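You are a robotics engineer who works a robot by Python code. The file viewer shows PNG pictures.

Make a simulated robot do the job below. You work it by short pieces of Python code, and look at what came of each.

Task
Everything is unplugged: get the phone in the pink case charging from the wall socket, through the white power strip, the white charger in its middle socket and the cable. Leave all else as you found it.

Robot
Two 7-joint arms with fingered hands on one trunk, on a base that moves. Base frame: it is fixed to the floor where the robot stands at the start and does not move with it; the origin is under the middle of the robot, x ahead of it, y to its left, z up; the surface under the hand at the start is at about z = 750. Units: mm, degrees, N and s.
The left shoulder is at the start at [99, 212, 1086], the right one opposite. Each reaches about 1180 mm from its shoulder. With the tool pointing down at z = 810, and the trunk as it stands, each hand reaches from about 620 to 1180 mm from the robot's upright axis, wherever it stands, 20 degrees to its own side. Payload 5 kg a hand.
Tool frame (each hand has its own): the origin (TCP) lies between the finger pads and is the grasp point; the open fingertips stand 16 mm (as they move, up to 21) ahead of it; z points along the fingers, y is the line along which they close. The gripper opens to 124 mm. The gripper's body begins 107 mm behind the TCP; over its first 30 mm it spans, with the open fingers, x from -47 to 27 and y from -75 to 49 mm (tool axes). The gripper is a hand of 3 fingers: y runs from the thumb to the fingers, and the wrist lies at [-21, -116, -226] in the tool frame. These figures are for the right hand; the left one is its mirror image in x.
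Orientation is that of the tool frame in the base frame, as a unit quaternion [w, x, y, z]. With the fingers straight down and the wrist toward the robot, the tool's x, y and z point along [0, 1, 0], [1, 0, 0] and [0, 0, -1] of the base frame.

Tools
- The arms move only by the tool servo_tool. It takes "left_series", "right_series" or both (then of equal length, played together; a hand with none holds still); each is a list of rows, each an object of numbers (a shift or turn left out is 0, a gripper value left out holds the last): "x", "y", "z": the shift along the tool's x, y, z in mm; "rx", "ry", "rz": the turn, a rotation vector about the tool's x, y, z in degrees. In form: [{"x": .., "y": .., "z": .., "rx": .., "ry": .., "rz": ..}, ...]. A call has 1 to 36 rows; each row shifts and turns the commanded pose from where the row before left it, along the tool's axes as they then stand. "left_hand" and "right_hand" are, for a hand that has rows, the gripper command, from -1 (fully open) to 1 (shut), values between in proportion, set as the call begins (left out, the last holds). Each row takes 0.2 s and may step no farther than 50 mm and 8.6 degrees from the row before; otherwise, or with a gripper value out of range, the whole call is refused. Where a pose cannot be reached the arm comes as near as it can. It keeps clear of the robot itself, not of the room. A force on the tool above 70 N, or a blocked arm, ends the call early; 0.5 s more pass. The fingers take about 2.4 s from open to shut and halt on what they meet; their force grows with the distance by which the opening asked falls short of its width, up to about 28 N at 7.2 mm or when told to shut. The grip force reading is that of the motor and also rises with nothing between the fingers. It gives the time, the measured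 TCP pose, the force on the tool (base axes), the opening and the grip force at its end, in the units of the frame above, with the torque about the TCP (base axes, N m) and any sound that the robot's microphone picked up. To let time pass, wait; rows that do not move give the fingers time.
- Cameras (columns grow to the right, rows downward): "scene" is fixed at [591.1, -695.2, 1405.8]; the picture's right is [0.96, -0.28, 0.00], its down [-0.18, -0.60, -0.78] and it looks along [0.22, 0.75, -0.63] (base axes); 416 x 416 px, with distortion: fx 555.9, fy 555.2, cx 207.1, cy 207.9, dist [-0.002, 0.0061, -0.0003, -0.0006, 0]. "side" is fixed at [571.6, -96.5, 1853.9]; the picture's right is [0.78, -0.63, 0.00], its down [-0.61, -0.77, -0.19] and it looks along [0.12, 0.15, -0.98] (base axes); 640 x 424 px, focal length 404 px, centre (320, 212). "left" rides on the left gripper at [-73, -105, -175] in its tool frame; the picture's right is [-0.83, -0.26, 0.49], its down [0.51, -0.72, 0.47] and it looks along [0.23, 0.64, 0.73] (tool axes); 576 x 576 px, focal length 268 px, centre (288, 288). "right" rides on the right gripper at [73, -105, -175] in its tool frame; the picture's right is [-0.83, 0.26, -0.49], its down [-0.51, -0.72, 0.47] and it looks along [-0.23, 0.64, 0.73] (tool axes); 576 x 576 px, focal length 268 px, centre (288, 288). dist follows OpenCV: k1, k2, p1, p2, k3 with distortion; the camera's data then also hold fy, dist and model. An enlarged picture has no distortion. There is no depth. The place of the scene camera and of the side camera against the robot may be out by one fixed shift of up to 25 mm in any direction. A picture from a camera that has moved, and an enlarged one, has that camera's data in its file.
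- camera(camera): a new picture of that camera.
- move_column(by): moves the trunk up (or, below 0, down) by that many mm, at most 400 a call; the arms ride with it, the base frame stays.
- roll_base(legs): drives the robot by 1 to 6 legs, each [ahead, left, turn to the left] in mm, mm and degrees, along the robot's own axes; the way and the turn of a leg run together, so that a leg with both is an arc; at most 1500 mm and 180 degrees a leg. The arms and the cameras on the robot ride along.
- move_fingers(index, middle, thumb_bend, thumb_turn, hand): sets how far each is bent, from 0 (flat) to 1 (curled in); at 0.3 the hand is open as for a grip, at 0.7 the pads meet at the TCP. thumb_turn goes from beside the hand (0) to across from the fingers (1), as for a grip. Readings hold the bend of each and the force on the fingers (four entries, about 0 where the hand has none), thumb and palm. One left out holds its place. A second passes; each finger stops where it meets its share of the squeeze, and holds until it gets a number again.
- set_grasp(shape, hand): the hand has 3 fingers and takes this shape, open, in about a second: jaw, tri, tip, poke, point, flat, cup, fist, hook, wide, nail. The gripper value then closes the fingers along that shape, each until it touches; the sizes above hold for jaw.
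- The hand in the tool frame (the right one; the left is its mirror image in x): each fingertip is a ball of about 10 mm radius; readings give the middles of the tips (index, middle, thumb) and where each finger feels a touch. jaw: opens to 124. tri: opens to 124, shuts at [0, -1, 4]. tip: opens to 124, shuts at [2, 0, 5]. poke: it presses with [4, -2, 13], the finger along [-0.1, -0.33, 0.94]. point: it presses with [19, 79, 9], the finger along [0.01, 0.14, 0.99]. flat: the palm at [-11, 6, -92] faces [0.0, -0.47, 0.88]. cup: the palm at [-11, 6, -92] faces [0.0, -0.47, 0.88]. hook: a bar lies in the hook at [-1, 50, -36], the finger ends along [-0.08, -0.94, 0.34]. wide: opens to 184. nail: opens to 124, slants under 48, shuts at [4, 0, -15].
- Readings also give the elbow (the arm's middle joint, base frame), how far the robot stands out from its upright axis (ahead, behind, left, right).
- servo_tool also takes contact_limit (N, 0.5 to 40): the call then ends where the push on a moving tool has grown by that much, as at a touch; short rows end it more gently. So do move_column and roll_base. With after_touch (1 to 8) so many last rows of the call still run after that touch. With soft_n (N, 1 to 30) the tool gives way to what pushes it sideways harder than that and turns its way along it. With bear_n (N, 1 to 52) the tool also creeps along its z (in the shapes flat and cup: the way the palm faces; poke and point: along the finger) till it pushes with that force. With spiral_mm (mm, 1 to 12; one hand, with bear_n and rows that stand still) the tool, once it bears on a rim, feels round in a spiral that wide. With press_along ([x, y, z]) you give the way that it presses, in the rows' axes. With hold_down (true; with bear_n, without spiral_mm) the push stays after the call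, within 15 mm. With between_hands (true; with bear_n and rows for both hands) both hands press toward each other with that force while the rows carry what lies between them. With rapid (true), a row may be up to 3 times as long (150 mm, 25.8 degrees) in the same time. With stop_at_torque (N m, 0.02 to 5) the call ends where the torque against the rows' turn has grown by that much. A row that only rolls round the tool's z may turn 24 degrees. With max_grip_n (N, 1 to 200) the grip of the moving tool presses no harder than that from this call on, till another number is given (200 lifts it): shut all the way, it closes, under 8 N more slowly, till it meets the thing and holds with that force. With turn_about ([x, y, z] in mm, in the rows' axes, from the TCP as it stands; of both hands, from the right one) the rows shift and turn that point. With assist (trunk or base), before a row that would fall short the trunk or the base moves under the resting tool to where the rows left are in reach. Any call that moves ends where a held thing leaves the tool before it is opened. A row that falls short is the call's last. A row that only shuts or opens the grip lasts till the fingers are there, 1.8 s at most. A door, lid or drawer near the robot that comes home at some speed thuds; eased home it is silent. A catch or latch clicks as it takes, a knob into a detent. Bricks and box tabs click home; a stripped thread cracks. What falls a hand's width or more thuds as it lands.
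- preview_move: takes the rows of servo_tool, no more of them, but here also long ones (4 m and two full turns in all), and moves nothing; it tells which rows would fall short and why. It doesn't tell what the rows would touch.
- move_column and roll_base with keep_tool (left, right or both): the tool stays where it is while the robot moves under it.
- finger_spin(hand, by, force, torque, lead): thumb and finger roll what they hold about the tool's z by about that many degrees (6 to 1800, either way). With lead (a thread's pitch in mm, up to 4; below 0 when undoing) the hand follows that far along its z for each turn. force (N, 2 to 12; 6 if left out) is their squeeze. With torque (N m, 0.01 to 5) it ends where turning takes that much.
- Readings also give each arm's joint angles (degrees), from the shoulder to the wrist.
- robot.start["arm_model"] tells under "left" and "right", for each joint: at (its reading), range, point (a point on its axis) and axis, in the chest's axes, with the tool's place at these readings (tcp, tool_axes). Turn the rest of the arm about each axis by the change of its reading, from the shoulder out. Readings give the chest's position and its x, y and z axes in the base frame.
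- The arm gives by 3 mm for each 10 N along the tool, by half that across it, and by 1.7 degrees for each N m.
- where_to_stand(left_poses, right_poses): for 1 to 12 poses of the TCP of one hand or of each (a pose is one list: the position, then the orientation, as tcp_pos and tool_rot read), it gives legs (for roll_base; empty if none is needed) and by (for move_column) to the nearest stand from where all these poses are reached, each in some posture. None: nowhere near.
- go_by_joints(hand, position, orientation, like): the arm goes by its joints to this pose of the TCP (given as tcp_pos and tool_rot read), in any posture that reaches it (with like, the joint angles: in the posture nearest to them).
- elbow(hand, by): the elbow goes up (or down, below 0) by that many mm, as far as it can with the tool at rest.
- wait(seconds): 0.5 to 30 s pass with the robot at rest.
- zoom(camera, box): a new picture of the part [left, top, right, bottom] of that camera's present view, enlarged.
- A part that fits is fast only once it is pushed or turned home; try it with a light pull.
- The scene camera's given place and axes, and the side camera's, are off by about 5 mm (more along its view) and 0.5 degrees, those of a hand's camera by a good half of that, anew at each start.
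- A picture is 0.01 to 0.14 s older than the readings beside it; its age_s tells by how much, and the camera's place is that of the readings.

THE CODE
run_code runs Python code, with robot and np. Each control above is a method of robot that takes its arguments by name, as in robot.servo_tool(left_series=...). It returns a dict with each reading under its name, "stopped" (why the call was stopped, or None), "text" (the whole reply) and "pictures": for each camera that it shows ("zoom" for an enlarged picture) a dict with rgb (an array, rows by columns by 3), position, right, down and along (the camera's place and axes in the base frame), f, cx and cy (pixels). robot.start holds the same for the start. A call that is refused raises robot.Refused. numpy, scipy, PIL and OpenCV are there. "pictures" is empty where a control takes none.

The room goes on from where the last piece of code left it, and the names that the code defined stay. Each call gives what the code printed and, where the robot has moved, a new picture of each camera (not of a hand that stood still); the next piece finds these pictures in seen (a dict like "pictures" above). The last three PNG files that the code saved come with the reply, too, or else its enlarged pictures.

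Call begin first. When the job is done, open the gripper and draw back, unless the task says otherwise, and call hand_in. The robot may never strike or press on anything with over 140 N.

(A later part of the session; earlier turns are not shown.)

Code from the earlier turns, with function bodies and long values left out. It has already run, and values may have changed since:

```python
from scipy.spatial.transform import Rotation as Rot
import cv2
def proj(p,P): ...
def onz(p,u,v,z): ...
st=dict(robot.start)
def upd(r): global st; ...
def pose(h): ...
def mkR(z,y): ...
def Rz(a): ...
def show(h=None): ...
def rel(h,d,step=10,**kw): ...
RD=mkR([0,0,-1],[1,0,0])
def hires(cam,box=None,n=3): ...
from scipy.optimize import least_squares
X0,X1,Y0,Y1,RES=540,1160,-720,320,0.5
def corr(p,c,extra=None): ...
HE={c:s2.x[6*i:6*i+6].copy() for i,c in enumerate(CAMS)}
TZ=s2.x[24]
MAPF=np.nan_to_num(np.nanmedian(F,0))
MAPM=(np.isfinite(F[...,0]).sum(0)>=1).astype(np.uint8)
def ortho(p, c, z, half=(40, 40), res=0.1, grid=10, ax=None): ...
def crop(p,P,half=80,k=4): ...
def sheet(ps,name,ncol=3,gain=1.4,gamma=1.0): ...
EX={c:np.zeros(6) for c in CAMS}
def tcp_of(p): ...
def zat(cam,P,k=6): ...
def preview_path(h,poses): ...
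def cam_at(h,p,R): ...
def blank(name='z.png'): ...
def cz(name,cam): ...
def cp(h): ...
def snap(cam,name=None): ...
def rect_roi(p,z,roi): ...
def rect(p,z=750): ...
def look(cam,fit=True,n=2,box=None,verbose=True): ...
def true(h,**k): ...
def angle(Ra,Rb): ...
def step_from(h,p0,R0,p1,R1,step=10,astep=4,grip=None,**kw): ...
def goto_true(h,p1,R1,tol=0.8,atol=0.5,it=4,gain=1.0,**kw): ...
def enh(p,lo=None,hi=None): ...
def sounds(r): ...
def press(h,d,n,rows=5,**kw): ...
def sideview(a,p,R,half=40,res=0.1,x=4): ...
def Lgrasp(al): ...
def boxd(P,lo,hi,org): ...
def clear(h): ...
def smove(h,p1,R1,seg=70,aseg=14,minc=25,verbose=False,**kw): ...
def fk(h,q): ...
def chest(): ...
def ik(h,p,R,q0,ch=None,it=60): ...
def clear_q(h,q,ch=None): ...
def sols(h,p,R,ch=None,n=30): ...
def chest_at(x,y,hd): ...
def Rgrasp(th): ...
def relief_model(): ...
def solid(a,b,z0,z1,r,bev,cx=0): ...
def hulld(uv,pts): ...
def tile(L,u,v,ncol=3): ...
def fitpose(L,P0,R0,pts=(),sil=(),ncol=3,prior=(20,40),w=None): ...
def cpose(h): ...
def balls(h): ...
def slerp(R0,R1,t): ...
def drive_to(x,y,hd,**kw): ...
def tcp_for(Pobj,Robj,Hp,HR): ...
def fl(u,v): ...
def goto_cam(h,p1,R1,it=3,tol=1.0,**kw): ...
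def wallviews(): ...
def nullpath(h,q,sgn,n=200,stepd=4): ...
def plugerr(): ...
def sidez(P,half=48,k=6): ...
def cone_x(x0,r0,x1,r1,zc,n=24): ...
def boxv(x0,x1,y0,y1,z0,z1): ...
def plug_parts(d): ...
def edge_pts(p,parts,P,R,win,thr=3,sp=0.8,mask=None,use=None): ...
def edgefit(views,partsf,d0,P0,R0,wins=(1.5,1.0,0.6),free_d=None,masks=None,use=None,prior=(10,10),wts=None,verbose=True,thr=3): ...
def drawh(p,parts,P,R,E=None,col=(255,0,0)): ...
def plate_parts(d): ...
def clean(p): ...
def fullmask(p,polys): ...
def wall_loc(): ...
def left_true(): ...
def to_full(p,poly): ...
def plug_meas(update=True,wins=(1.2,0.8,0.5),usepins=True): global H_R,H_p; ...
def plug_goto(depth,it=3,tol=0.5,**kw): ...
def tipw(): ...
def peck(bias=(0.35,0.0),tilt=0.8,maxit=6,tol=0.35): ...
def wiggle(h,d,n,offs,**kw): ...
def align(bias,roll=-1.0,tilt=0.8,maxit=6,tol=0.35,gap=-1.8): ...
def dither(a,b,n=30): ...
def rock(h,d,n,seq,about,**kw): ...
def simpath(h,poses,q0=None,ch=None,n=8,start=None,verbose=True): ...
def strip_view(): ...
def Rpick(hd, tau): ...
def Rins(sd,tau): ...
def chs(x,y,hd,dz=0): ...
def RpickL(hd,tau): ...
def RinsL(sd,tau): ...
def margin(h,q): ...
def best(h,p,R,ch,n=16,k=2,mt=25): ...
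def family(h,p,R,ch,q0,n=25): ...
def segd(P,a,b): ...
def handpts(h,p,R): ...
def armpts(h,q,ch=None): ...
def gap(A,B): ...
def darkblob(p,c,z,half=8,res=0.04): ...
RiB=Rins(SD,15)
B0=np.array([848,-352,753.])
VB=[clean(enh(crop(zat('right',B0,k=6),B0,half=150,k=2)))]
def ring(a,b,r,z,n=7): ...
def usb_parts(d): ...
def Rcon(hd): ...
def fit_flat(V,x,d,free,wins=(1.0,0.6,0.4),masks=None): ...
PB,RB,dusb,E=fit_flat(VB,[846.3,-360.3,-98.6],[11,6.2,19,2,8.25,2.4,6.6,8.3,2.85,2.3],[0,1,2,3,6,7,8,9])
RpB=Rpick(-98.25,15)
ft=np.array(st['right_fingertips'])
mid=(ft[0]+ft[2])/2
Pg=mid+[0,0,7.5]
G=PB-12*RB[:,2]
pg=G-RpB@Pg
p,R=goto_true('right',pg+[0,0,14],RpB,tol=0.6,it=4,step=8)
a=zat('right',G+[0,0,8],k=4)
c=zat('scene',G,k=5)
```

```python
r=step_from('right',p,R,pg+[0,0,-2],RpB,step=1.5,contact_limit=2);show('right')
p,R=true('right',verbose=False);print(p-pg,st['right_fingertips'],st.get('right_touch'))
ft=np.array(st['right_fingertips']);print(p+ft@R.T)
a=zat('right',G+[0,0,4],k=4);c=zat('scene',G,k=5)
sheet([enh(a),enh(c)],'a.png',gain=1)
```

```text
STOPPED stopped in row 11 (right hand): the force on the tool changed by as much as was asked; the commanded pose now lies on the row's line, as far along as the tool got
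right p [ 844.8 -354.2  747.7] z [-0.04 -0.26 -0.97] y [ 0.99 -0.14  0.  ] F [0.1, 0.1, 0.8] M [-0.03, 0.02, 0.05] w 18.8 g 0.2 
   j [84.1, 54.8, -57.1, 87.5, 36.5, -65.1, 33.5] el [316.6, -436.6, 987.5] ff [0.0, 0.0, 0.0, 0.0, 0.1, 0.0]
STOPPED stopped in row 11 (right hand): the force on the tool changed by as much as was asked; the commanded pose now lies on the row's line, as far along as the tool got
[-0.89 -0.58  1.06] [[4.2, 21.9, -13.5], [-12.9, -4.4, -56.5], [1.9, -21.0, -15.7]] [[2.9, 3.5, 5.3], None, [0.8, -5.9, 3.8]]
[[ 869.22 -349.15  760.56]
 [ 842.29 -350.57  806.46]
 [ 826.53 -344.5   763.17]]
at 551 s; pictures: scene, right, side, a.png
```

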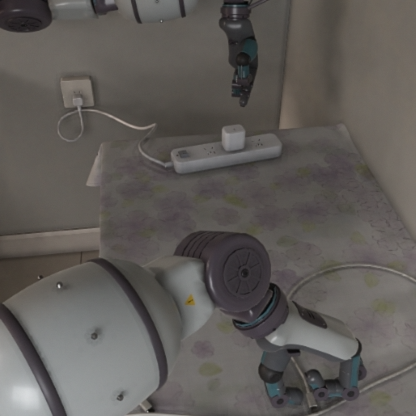

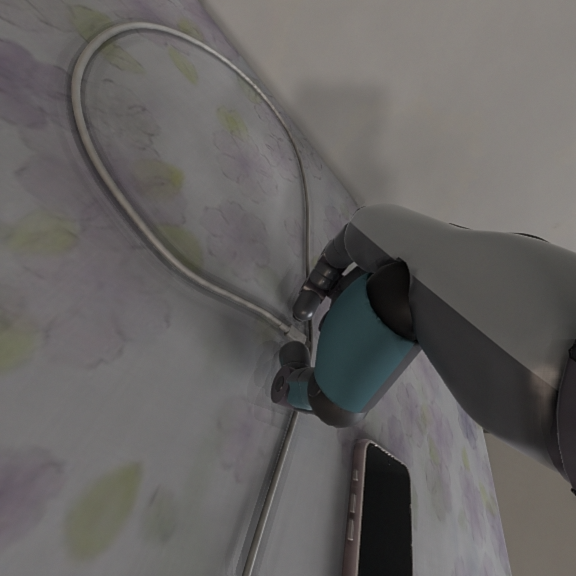

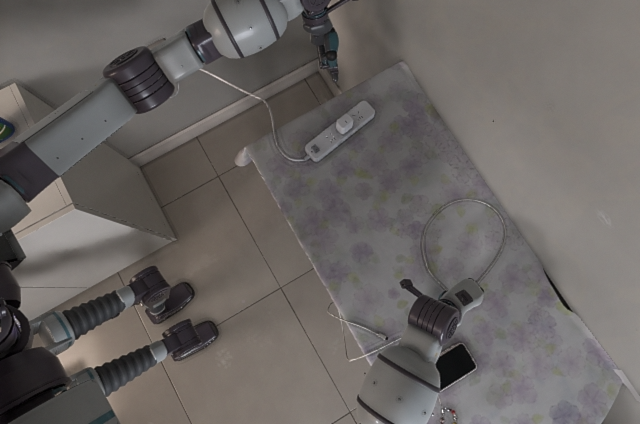

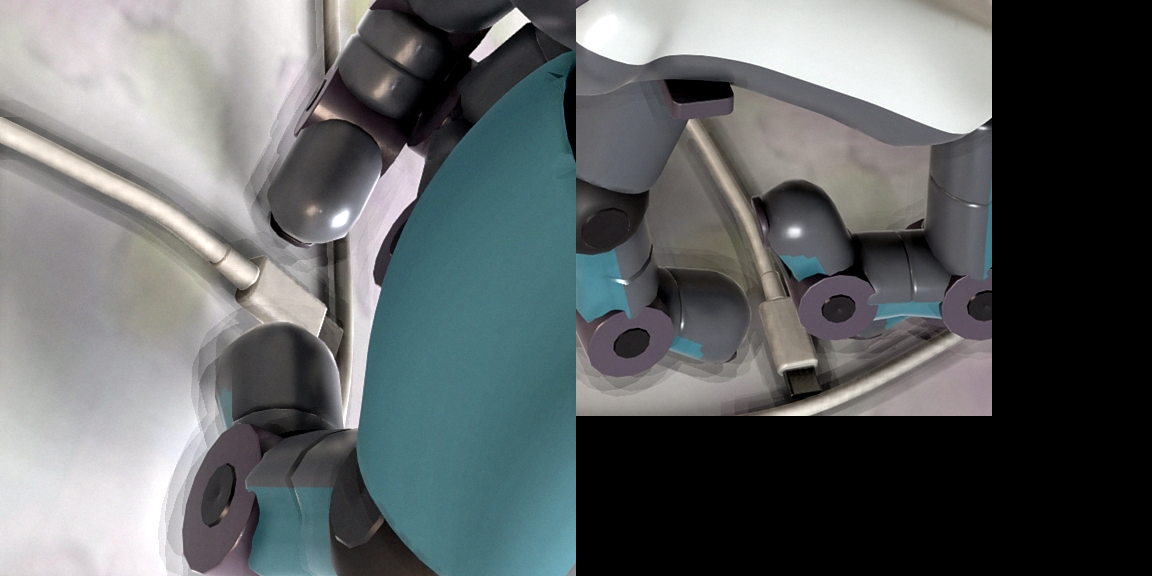

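```python
Q=Rot.from_rotvec(np.radians(3.0)*RB[:,2]).as_matrix();print(Q@[1,0,0])
R2=Q@RpB;pg2=G-R2@Pg
step_from('right',p,R,pg2+[0.3,0,1.0],R2,step=1,astep=1)
p,R=true('right',verbose=False);ft=np.array(st['right_fingertips']);print(p+ft@R.T,st['right_ft_force'])
r=press('right',[0,0,-1],3,rows=5)
p,R=true('right',verbose=False);ft=np.array(st['right_fingertips']);print(p+ft@R.T,st['right_ft_force'])
r=press('right',[0,0,-1],3,rows=12,right_hand=1,max_grip_n=5);show('right')
p,R=true('right',verbose=False);ft=np.array(st['right_fingertips']);print(p+ft@R.T,ft,st.get('right_touch'))
a=zat('right',G+[0,0,4],k=6);c=zat('scene',G,k=6)
sheet([enh(a),enh(c)],'a.png',gain=1)
```

```text
[1.   0.   0.05]
[[ 869.95 -349.05  761.72]
 [ 840.95 -350.42  806.33]
 [ 827.16 -344.66  762.33]] [0.2, 1.0, -0.2]
[[ 869.62 -348.45  760.67]
 [ 840.72 -349.75  805.35]
 [ 825.98 -343.21  762.67]] [0.5, -0.4, 2.2]
right p [ 846.3 -353.   748.2] z [ 0.01 -0.26 -0.96] y [ 0.99 -0.14  0.05] F [-0.4, -0.5, 4.7] M [0.04, 0.01, -0.03] w 3.2 g 4.8 
   j [82.9, 55.4, -56.7, 88.8, 34.2, -63.1, 35.3] el [310.8, -439.7, 990.2] ff [4.9, 0.0, 0.0, 0.0, 4.7, 0.1]
[[ 860.02 -345.36  761.91]
 [ 842.73 -347.39  818.1 ]
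 [ 835.56 -344.65  763.33]] [[  5.9  10.5 -14. ]
 [-13.2  -3.3 -67.9]
 [  2.5 -13.7 -15.9]] [[0.6, 3.7, -5.6], None, [-0.1, -7.1, -5.6]]
at 556 s; pictures: scene, right, side, a.png
```

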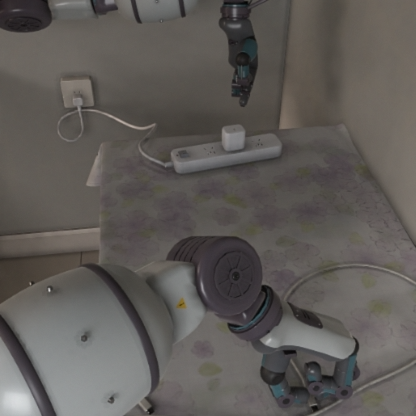

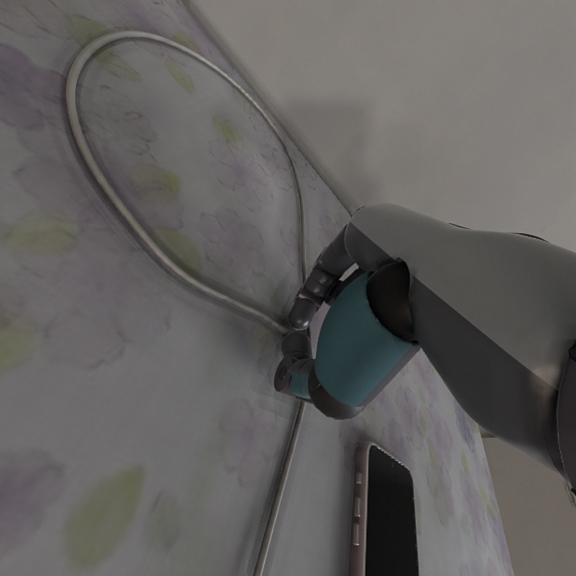

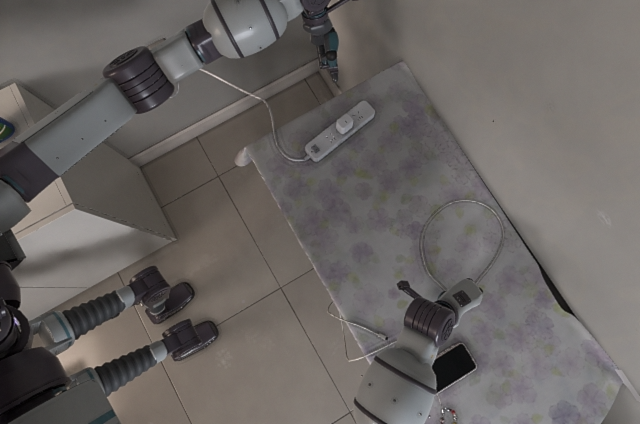

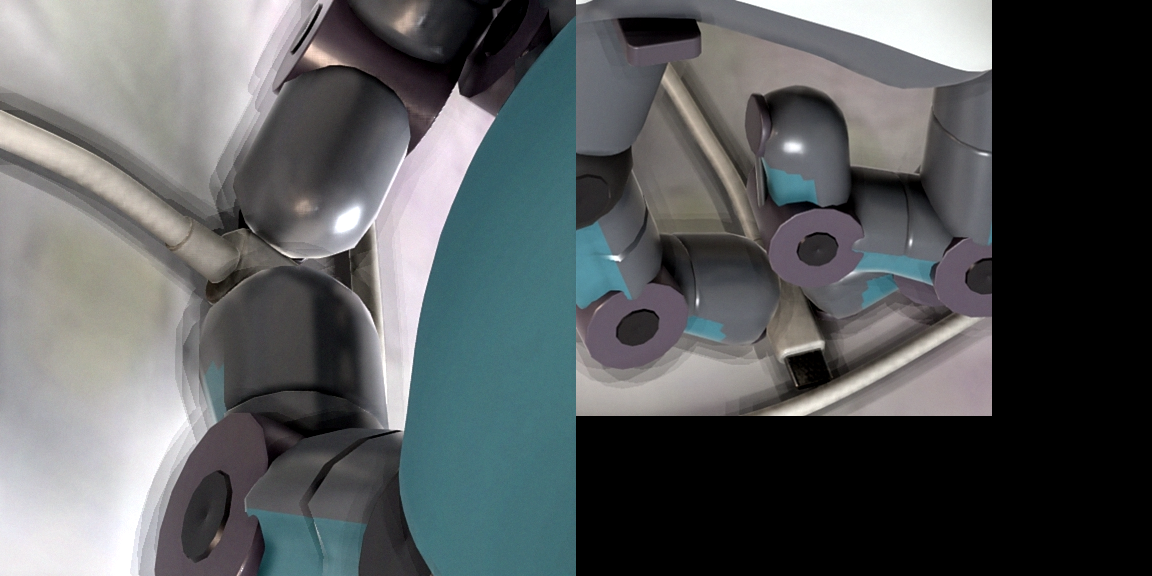

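```python
r=upd(robot.servo_tool(right_series=[{}]*5,right_hand=1,max_grip_n=12));show('right');print(st['right_fingertips'],st.get('right_touch'))
rel('right',[0,0,16],step=4);show('right');print(st['right_fingertips'],st.get('right_touch'))
p,R=true('right',verbose=False);Gn=p+R@[0,-1.7,-5.6]
a=zat('right',Gn,k=6);c=zat('scene',Gn,k=6)
sheet([enh(a),enh(c)],'a.png',gain=1)
```

```text
right p [ 846.4 -352.8  748.5] z [ 0.01 -0.26 -0.96] y [ 0.99 -0.14  0.05] F [0.1, 0.9, 4.8] M [0.04, 0.01, -0.04] w 1.8 g 12.1 
   j [82.9, 55.4, -56.7, 88.8, 34.2, -63.1, 35.3] el [310.8, -439.7, 990.2] ff [12.0, 0.0, 0.0, 0.1, 11.2, 0.1]
[[5.9, 10.5, -14.0], [-12.7, -4.2, -70.1], [2.5, -13.7, -15.9]] [[-0.2, 3.8, -5.4], None, [-1.0, -5.8, -5.0]]
right p [ 846.7 -353.1  763.7] z [ 0.01 -0.26 -0.96] y [ 0.99 -0.14  0.05] F [-0.5, -0.1, -0.9] M [-0.02, 0.0, 0.04] w 1.1 g 11.9 
   j [83.6, 55.8, -56.1, 89.6, 35.0, -64.3, 34.7] el [309.7, -443.3, 992.5] ff [10.3, 0.1, 0.0, 0.1, 10.0, 0.0]
[[5.9, 10.5, -14.0], [-12.7, -4.2, -70.1], [2.5, -13.7, -15.9]] [[0.0, 4.4, -4.6], None, [-1.3, -7.5, -4.3]]
at 558 s; pictures: scene, right, side, a.png
```

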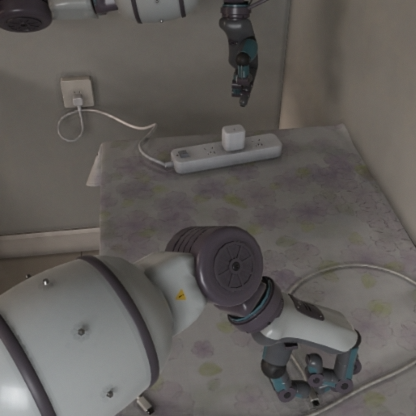

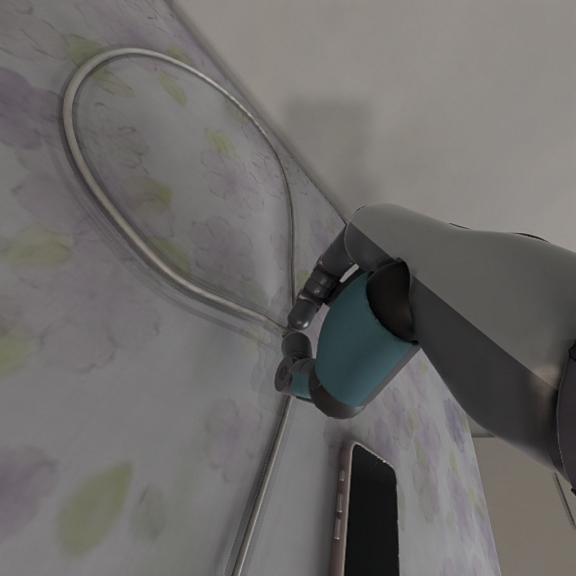

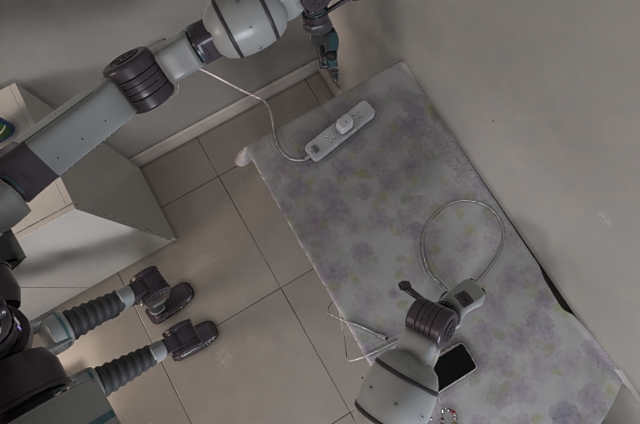

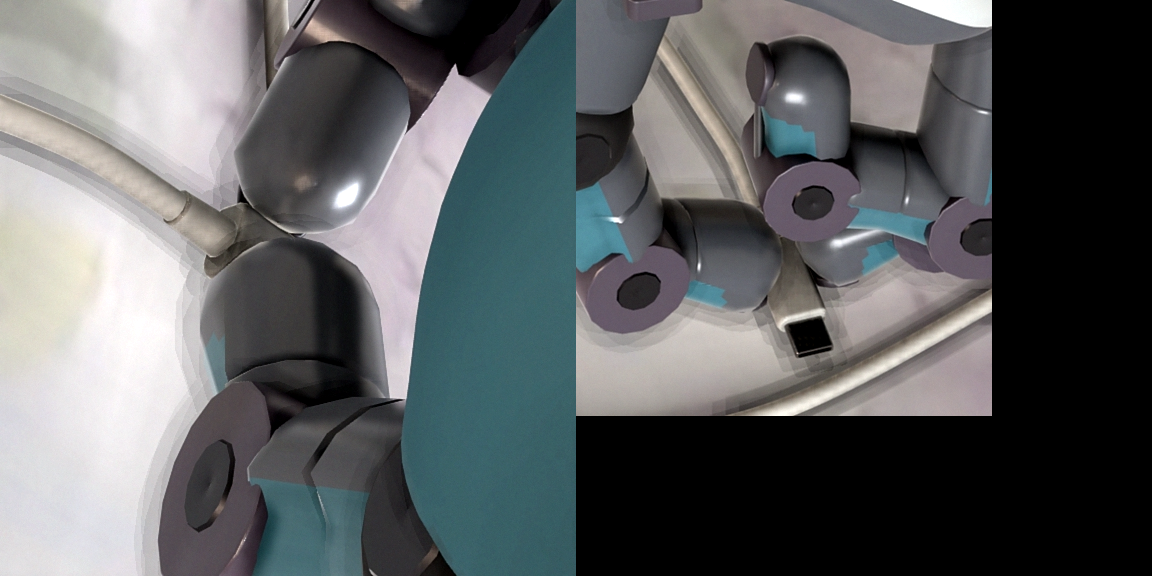

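```python
L=[]
for i in range(3):
    upd(robot.wait(seconds=2));print(st['right_width'],st['right_finger forces'],st['right_fingertips'],st.get('right_touch'))
    L.append(enh(crop(zat('right',Gn,k=6),Gn,half=110,k=2)))
for i in range(1):
    L.append(enh(crop(zat('scene',Gn,k=6),Gn,half=100,k=2)))
sheet(L,'a.png',gain=1,ncol=4)
```

```text
1.1 [10.2, 0.0, 0.0, 0.0, 10.0, 0.0] [[5.9, 10.5, -14.0], [-12.7, -4.2, -70.1], [2.5, -13.7, -15.9]] [[-0.2, 3.5, -4.4], None, [-0.9, -6.6, -5.2]]
1.1 [10.2, 0.1, 0.0, 0.0, 10.1, 0.0] [[5.9, 10.5, -14.0], [-12.7, -4.2, -70.1], [2.5, -13.7, -15.9]] [[0.1, 4.2, -5.1], None, [-0.5, -7.7, -4.8]]
1.1 [10.2, 0.0, 0.0, 0.0, 9.9, 0.0] [[5.9, 10.5, -14.0], [-12.7, -4.2, -70.1], [2.5, -13.7, -15.9]] [[0.5, 3.6, -4.3], None, [-0.9, -7.0, -4.8]]
at 564 s; pictures: scene, side, a.png
```

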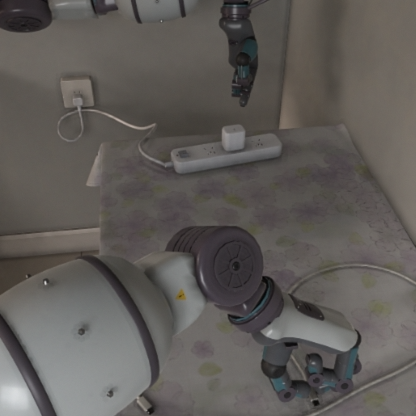

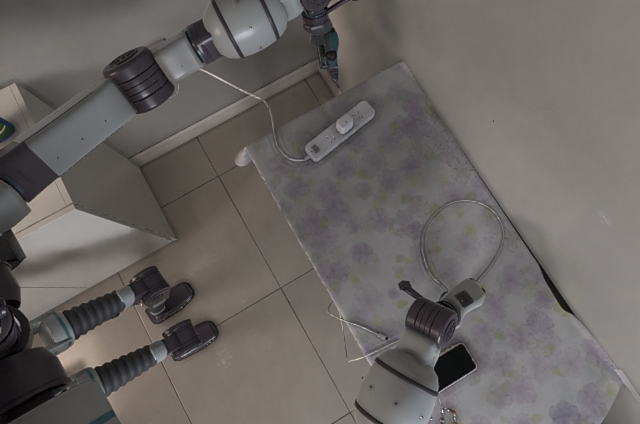

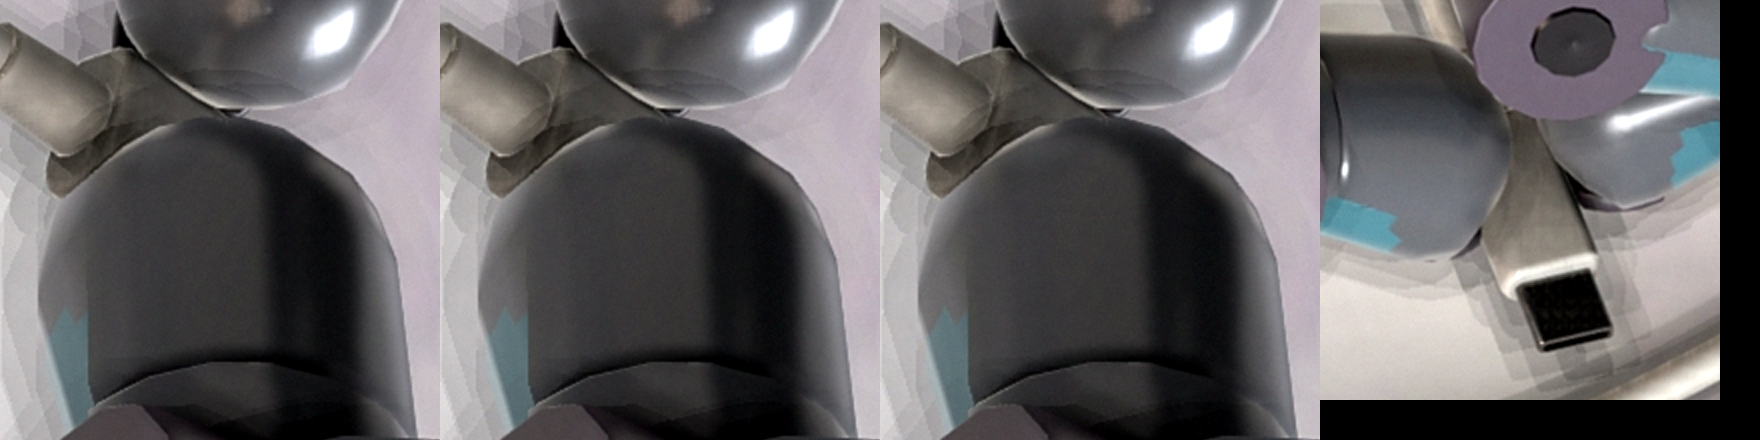

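```python
def inhand_view(k=6,half=140):
    p,R=pose('right');EX['right']=np.zeros(6);G_=p+R@[6,-1.7,-6]
    return enh(crop(zat('right',G_,k=k),G_,half=half,k=2))
L=[inhand_view()]
R0=pose('right')[1]
ok=smove('right',[850,-335,860],R0,step=12);L.append(inhand_view())
ok=ok and smove('right',[860,-200,930],slerp(R0,RiB,0.3),step=12,astep=3);L.append(inhand_view());show('right')
sheet(L,'a.png',gain=1)
```

```text
STOPPED stopped in row 5 (right hand): the held thing left the tool; the commanded pose is now the measured one
right p [ 849.5 -335.4  853.2] z [ 0.01 -0.26 -0.96] y [ 0.99 -0.14  0.05] F [0.0, 0.2, -0.2] M [0.0, 0.0, -0.01] w 0.0 g 12.0 
   j [89.3, 56.0, -54.2, 93.6, 38.7, -72.8, 32.6] el [321.6, -443.3, 1022.8] ff [0.1, 0.1, 0.0, 0.1, 0.1, 0.1]
STOPPED stopped in row 5 (right hand): the held thing left the tool; the commanded pose is now the measured one
at 567 s; pictures: scene, right, side, a.png
```

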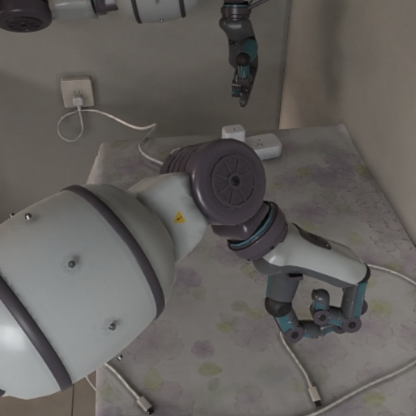

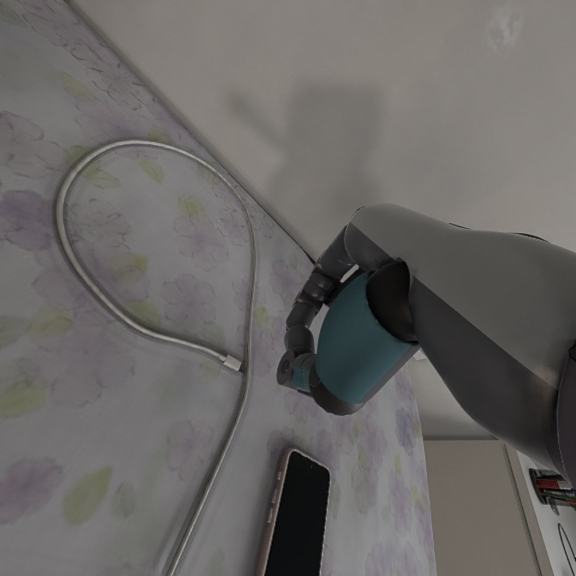

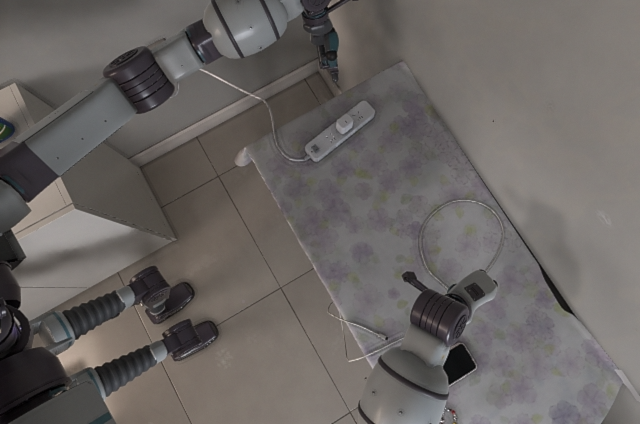

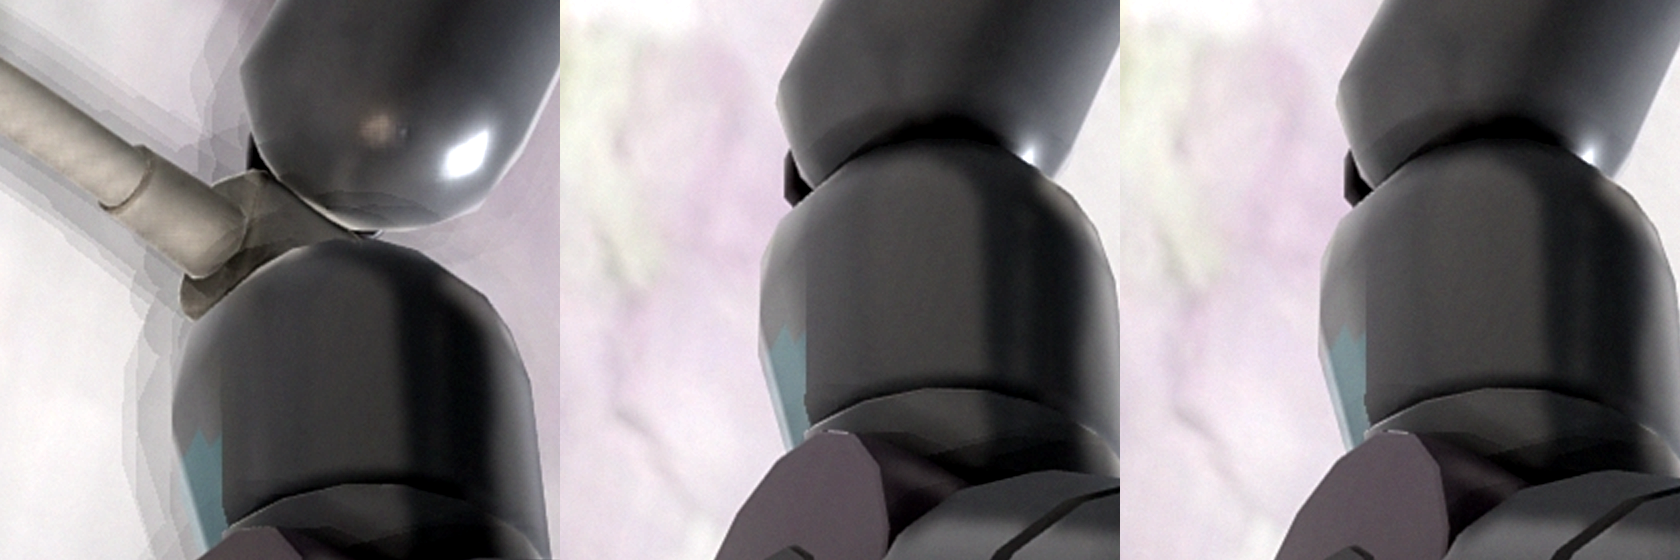

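```python
print(sounds({'text':st['text']}))
upd(robot.set_grasp(shape='tip',hand='right'));upd(robot.servo_tool(right_series=[{}]*2,right_hand=0.6,max_grip_n=200));print(st['right_fingertips'],st['right_width'])
look('right',verbose=False)
B0=onz(corr(snap('right'),HE['right'],EX['right']),231,362,753.5);print(B0)
VB=[clean(enh(crop(zat('right',B0,k=6),B0,half=150,k=2)))]
smove('right',[930,-420,810],Rz(5)@RD);look('right',verbose=False)
VB.append(clean(enh(crop(zat('right',B0,k=6),B0,half=170,k=2))))
sheet(VB+[ortho(VB[1],B0,753.5,half=(25,25),res=0.1)],'a.png',gain=1)
```

```text
['heard: thud']
[[1.8, 21.4, 4.9], [-13.5, -4.5, -57.2], [-0.1, -24.4, 2.4]] 26.8
[ 857.22 -343.75  753.5 ]
at 574 s; pictures: scene, right, side
```

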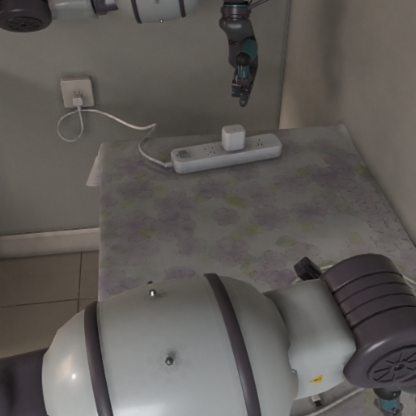

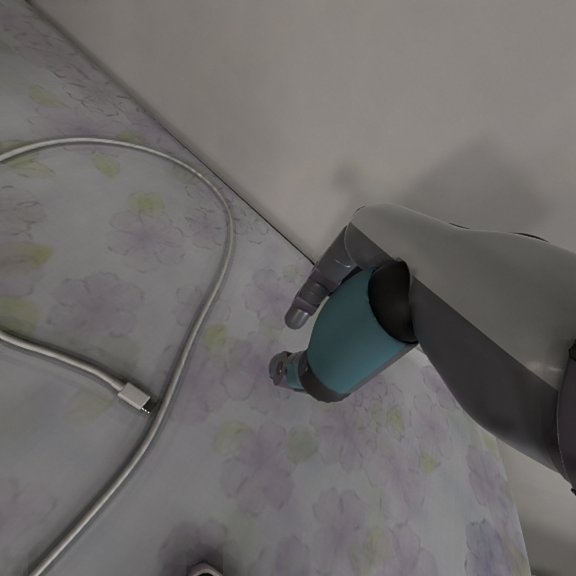

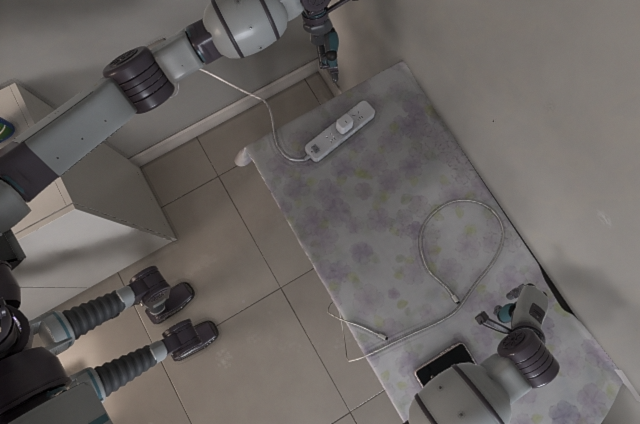

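```python
PB,RB,_,E=fit_flat(VB,[856.3,-352.5,-93],dusb,[],wins=(2.5,1.5,0.8,0.4))
sheet([drawh(v,usb_parts(dusb),PB,RB,e) for v,e in zip(VB,E)],'b.png',gain=1)
```

```text
med 0.08174210384309985 [ 856.18 -353.91  -94.93] [10.63  7.34 18.72  3.07  8.25  2.4   7.13  7.59  2.83  2.44]
at 574 s; pictures: b.png
```

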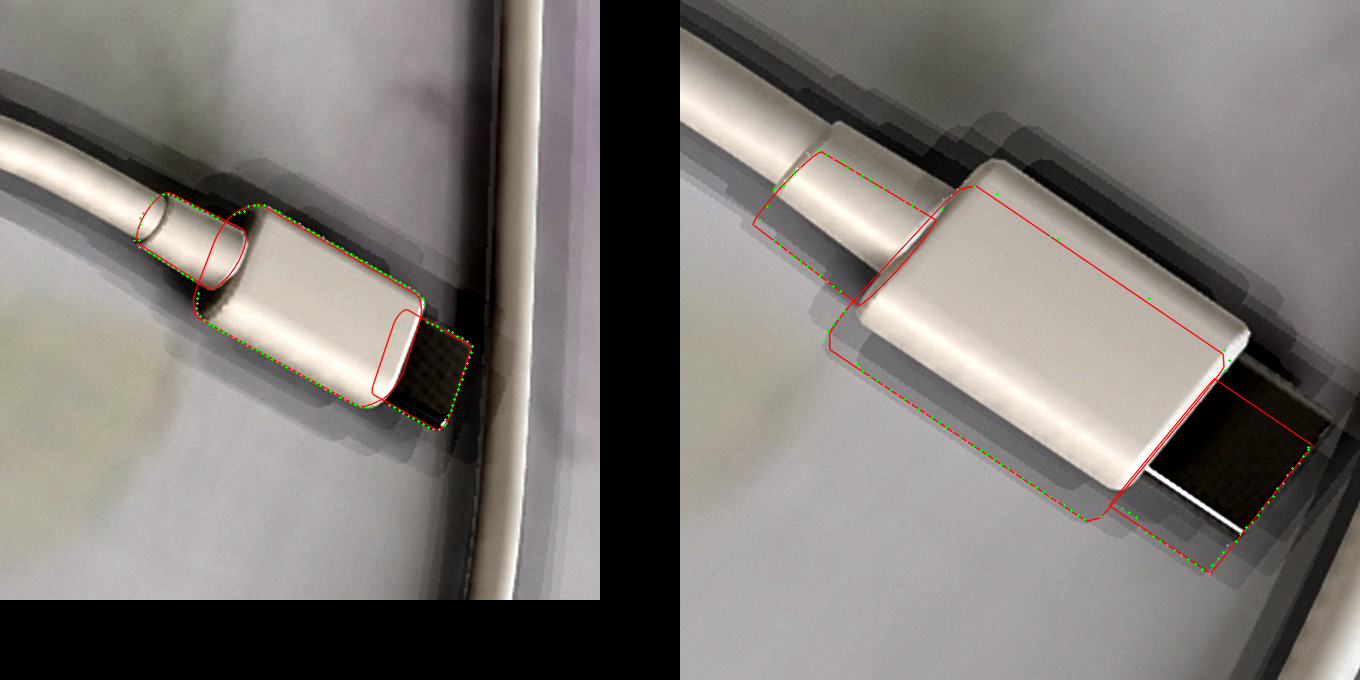

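```python
VB=[]
for i in range(2):
    upd(robot.wait(seconds=2));look('right',verbose=True)
    v=clean(enh(crop(zat('right',B0,k=6),B0,half=170,k=2)));VB.append(v)
    PB,RB,_,E=fit_flat([v],[858.2,-353.9,-95],dusb,[],wins=(1.0,0.6,0.4))
sheet([drawh(v,usb_parts(dusb),PB,RB) for v in VB],'c.png',gain=1)
```

```text
locate right 53 med 0.382 corr [ 2.82 -1.66  1.13  0.29 -0.16 -0.32]
med 0.025079253058158845 [ 858.2  -354.15  -94.61] [10.63  7.34 18.72  3.07  8.25  2.4   7.13  7.59  2.83  2.44]
locate right 52 med 0.401 corr [ 2.56 -1.64  1.    0.28 -0.21 -0.31]
med 0.025575270441456473 [ 858.13 -354.17  -94.59] [10.63  7.34 18.72  3.07  8.25  2.4   7.13  7.59  2.83  2.44]
at 578 s; pictures: scene, side, c.png
```

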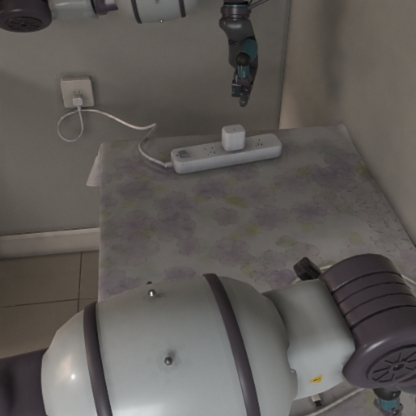

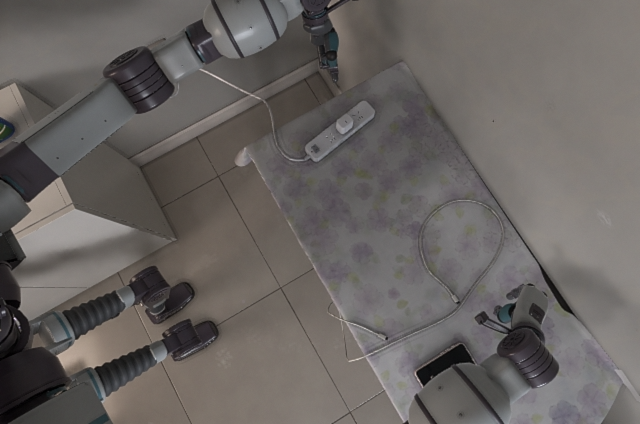

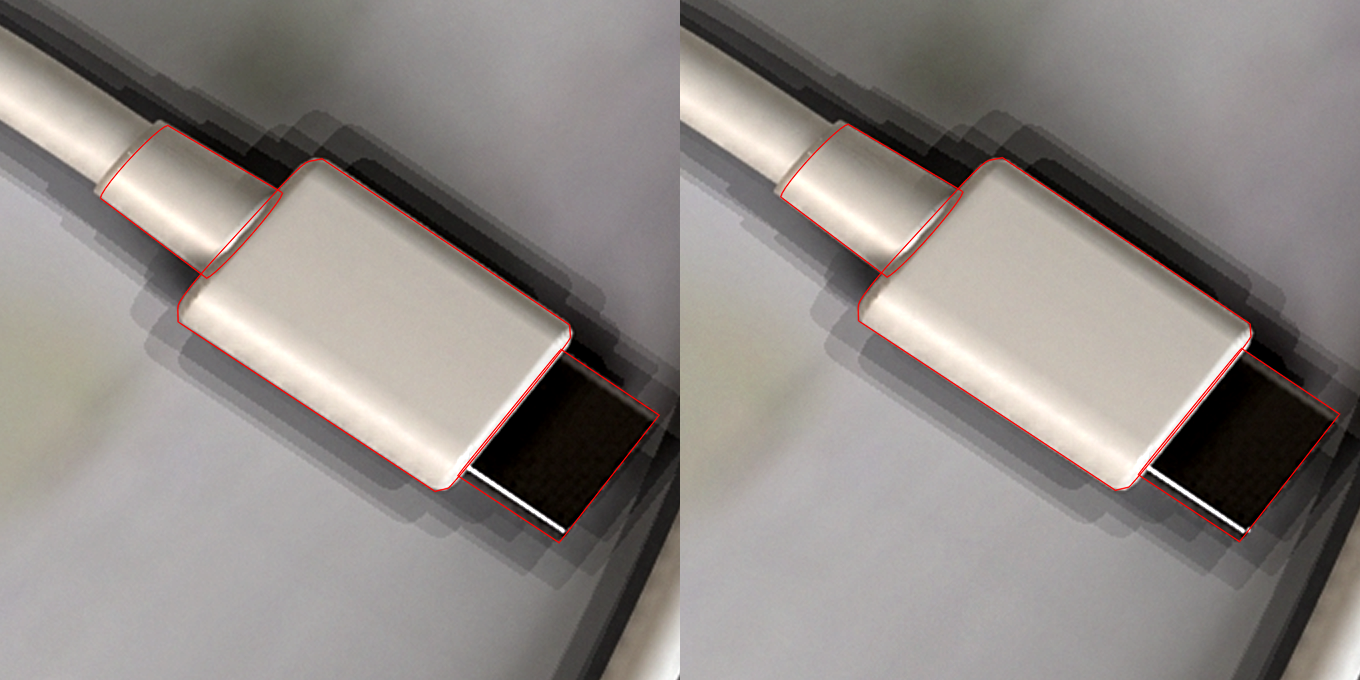

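```python
def cloth_matches(p,sr=40,hw=40,stepp=60):
    B,mb,_=rect(p,TZ);A=MAPF;out=[]
    for y in range(hw+sr,A.shape[0]-hw-sr,stepp):
        for x in range(hw+sr,A.shape[1]-hw-sr,stepp):
            X,Y=X0+x*RES,Y0+y*RES
            if not(640+0.15*Y<X<1060+0.15*Y and Y<260-0.15*(X-800)): continue
            if mb[y,x]==0 or MAPM[y-hw:y+hw+1,x-hw:x+hw+1].min()==0 or mb[y-hw-4:y+hw+5,x-hw-4:x+hw+5].min()==0: continue
            Tm=A[y-hw:y+hw+1,x-hw:x+hw+1]
            if np.abs(Tm[...,0]).max()>0.22: continue
            r=cv2.matchTemplate(B[y-hw-sr:y+hw+sr+1,x-hw-sr:x+hw+sr+1],Tm,cv2.TM_CCOEFF_NORMED)
            _,mx,_,(a,b)=cv2.minMaxLoc(r)
            if mx<0.75 or a in(0,2*sr) or b in(0,2*sr): continue
            da=0.5*(r[b,a-1]-r[b,a+1])/(r[b,a-1]-2*r[b,a]+r[b,a+1]);db=0.5*(r[b-1,a]-r[b+1,a])/(r[b-1,a]-2*r[b,a]+r[b+1,a])
            out.append((X,Y,X0+(x+a+da-sr)*RES,Y0+(y+b+db-sr)*RES))
    return np.array(out)
def table_motion(cam,box):
    p=corr(hires(cam,box,n=2),HE[cam]);m=cloth_matches(p)
    c=np.array([850,-200.])
    def f(e): return ((m[:,:2]-c)@Rz(e[2])[:2,:2].T+c+e[:2]-m[:,2:]).ravel()
    s=least_squares(f,np.zeros(3),loss='soft_l1',f_scale=0.2);print(cam,len(m),'shift at (850,-200), turn',s.x,'med',np.median(abs(s.fun)).round(3));return s.x
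print(RES,TZ,EX['side'],EX['scene'])
e1=table_motion('side',[240,70,560,282]);e2=table_motion('scene',[100,120,400,420-4])
print(st['right_elbow'],st['left_elbow'],st['left_ft_force'],st['right_ft_force'],st['robot x, y, heading'])
sheet([enh(corr(hires('side',[200,40,640,332],n=2),HE['side']))],'a.png',gain=1)
```

```text
0.5 749.9071897440751 [-0.02  0.45  0.06 -0.   -0.    0.  ] [ 0.03  0.01  0.01 -0.   -0.    0.  ]
side 134 shift at (850,-200), turn [-0.9  -0.42 -0.07] med 0.296
scene 85 shift at (850,-200), turn [-0.92  0.14 -0.02] med 0.265
[376.5, -406.5, 1009.4] [561.0, 508.6, 1011.5] [0.1, 0.3, 0.1] [-0.5, -0.1, 0.2] [26.1, 170.4, -3.8]
at 578 s; pictures: a.png
```

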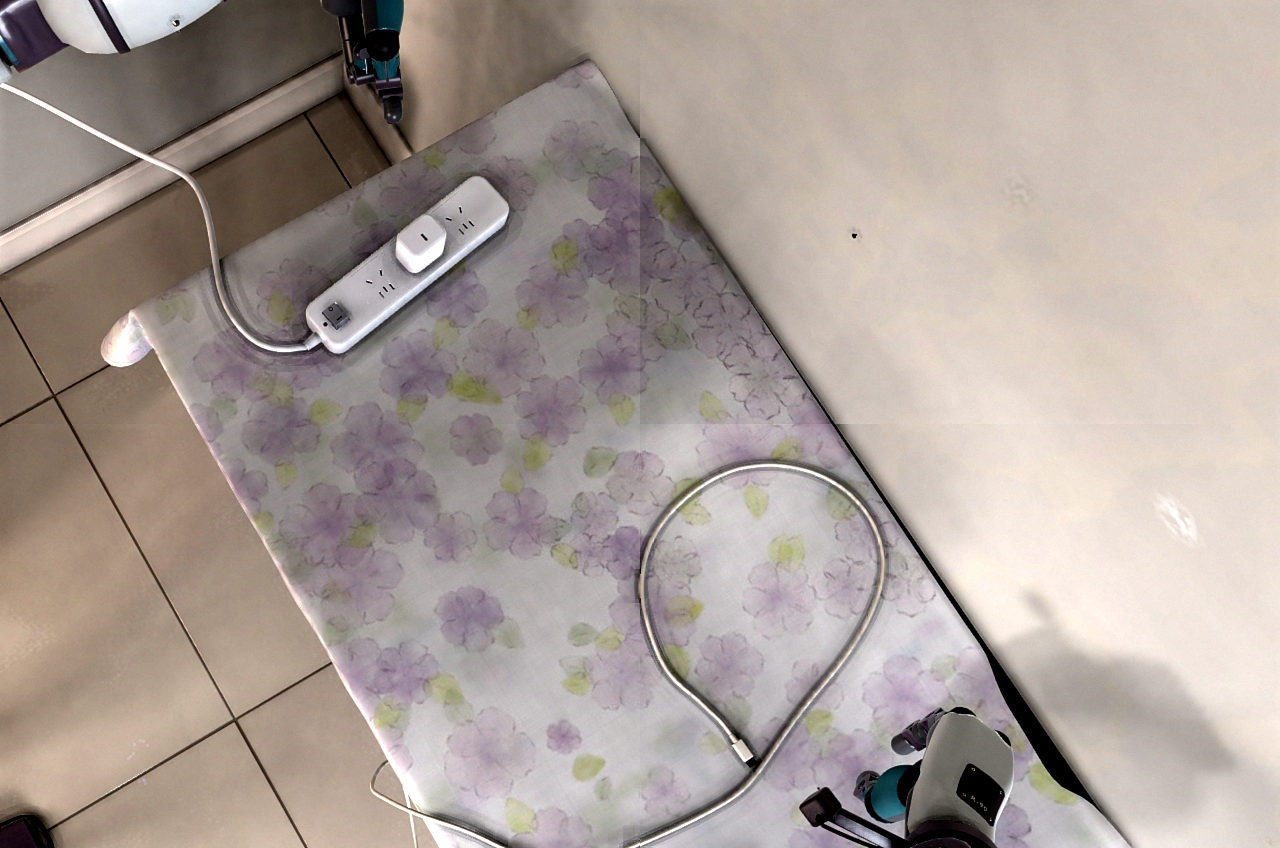

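```python
def table6(views):
    D=[]
    for p in views:
        m=cloth_matches(p);D.append((p,np.c_[m[:,:2],np.full(len(m),TZ)],proj(p,np.c_[m[:,2:],np.full(len(m),TZ)])))
    c=np.array([850,-200,TZ])
    def f(e):
        Q=Rot.from_rotvec(np.radians(e[3:])).as_matrix()
        return np.concatenate([((proj(p,(M-c)@Q.T+c+e[:3])-uv)*1100/p['f']).ravel() for p,M,uv in D])
    s=least_squares(f,np.zeros(6),loss='soft_l1',f_scale=0.2);print([len(d[1]) for d in D],s.x.round(3).tolist(),'med',np.median(abs(s.fun)).round(3));return s.x,D,s.fun
pS=corr(hires('side',[240,70,560,282],n=2),HE['side']);pC=corr(hires('scene',[100,116,400,416],n=2),HE['scene'])
e6,D,res=table6([pS,pC])
import matplotlib;matplotlib.use('Agg');import matplotlib.pyplot as plt
fig,ax=plt.subplots(1,2,figsize=(12,7))
for a_,p in zip(ax,(pS,pC)):
    m=cloth_matches(p);a_.quiver(-m[:,1],m[:,0],-(m[:,3]-m[:,1]),m[:,2]-m[:,0],angles='xy',scale_units='xy',scale=0.05);a_.set_aspect('equal')
plt.savefig('b.png',dpi=90)
```

```text
[132, 88] [-0.923, -0.251, -0.548, 0.228, 0.191, -0.04] med 0.368
Traceback (most recent call last):
  File "code124", line 12, in <module>
    import matplotlib;matplotlib.use('Agg');import matplotlib.pyplot as plt
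    ^^^^^^^^^^^^^^^^^
ModuleNotFoundError: No module named 'matplotlib'
at 578 s; pictures: 1695_zoom.png, 1696_zoom.png, 1697_zoom.png
```

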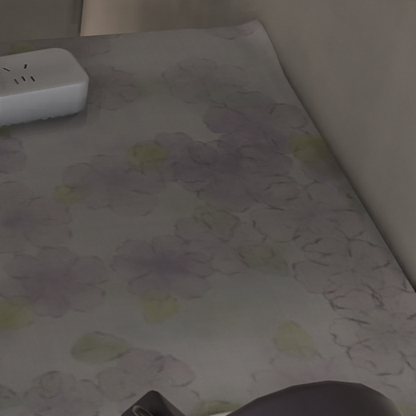

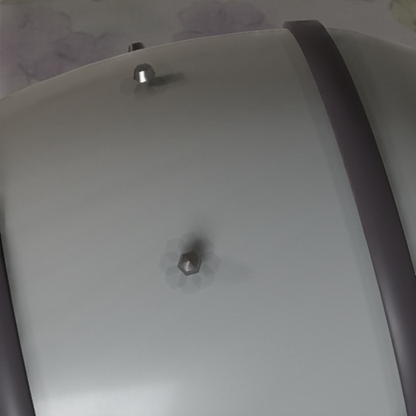

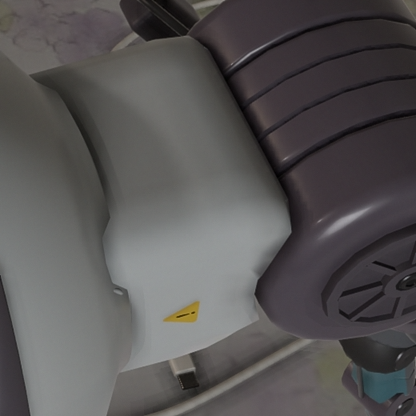

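```python
def field(m,k=20):
    im=np.full((620,820,3),255,np.uint8)
    for X,Y,X2,Y2 in m:
        a=(int(300-Y),int(1180-X));b=(int(300-Y-k*(Y2-Y)),int(1180-X-k*(X2-X)))
        cv2.circle(im,a,2,(0,0,255),-1);cv2.line(im,a,b,(255,0,0),1)
    return im
pR=corr(hires('right',n=2),HE['right']);pL=corr(hires('left',n=2),HE['left'])
sheet([field(cloth_matches(p)) for p in (pS,pC,pR,pL)],'b.png',gain=1,ncol=2)
```

```text
at 578 s; pictures: b.png
```

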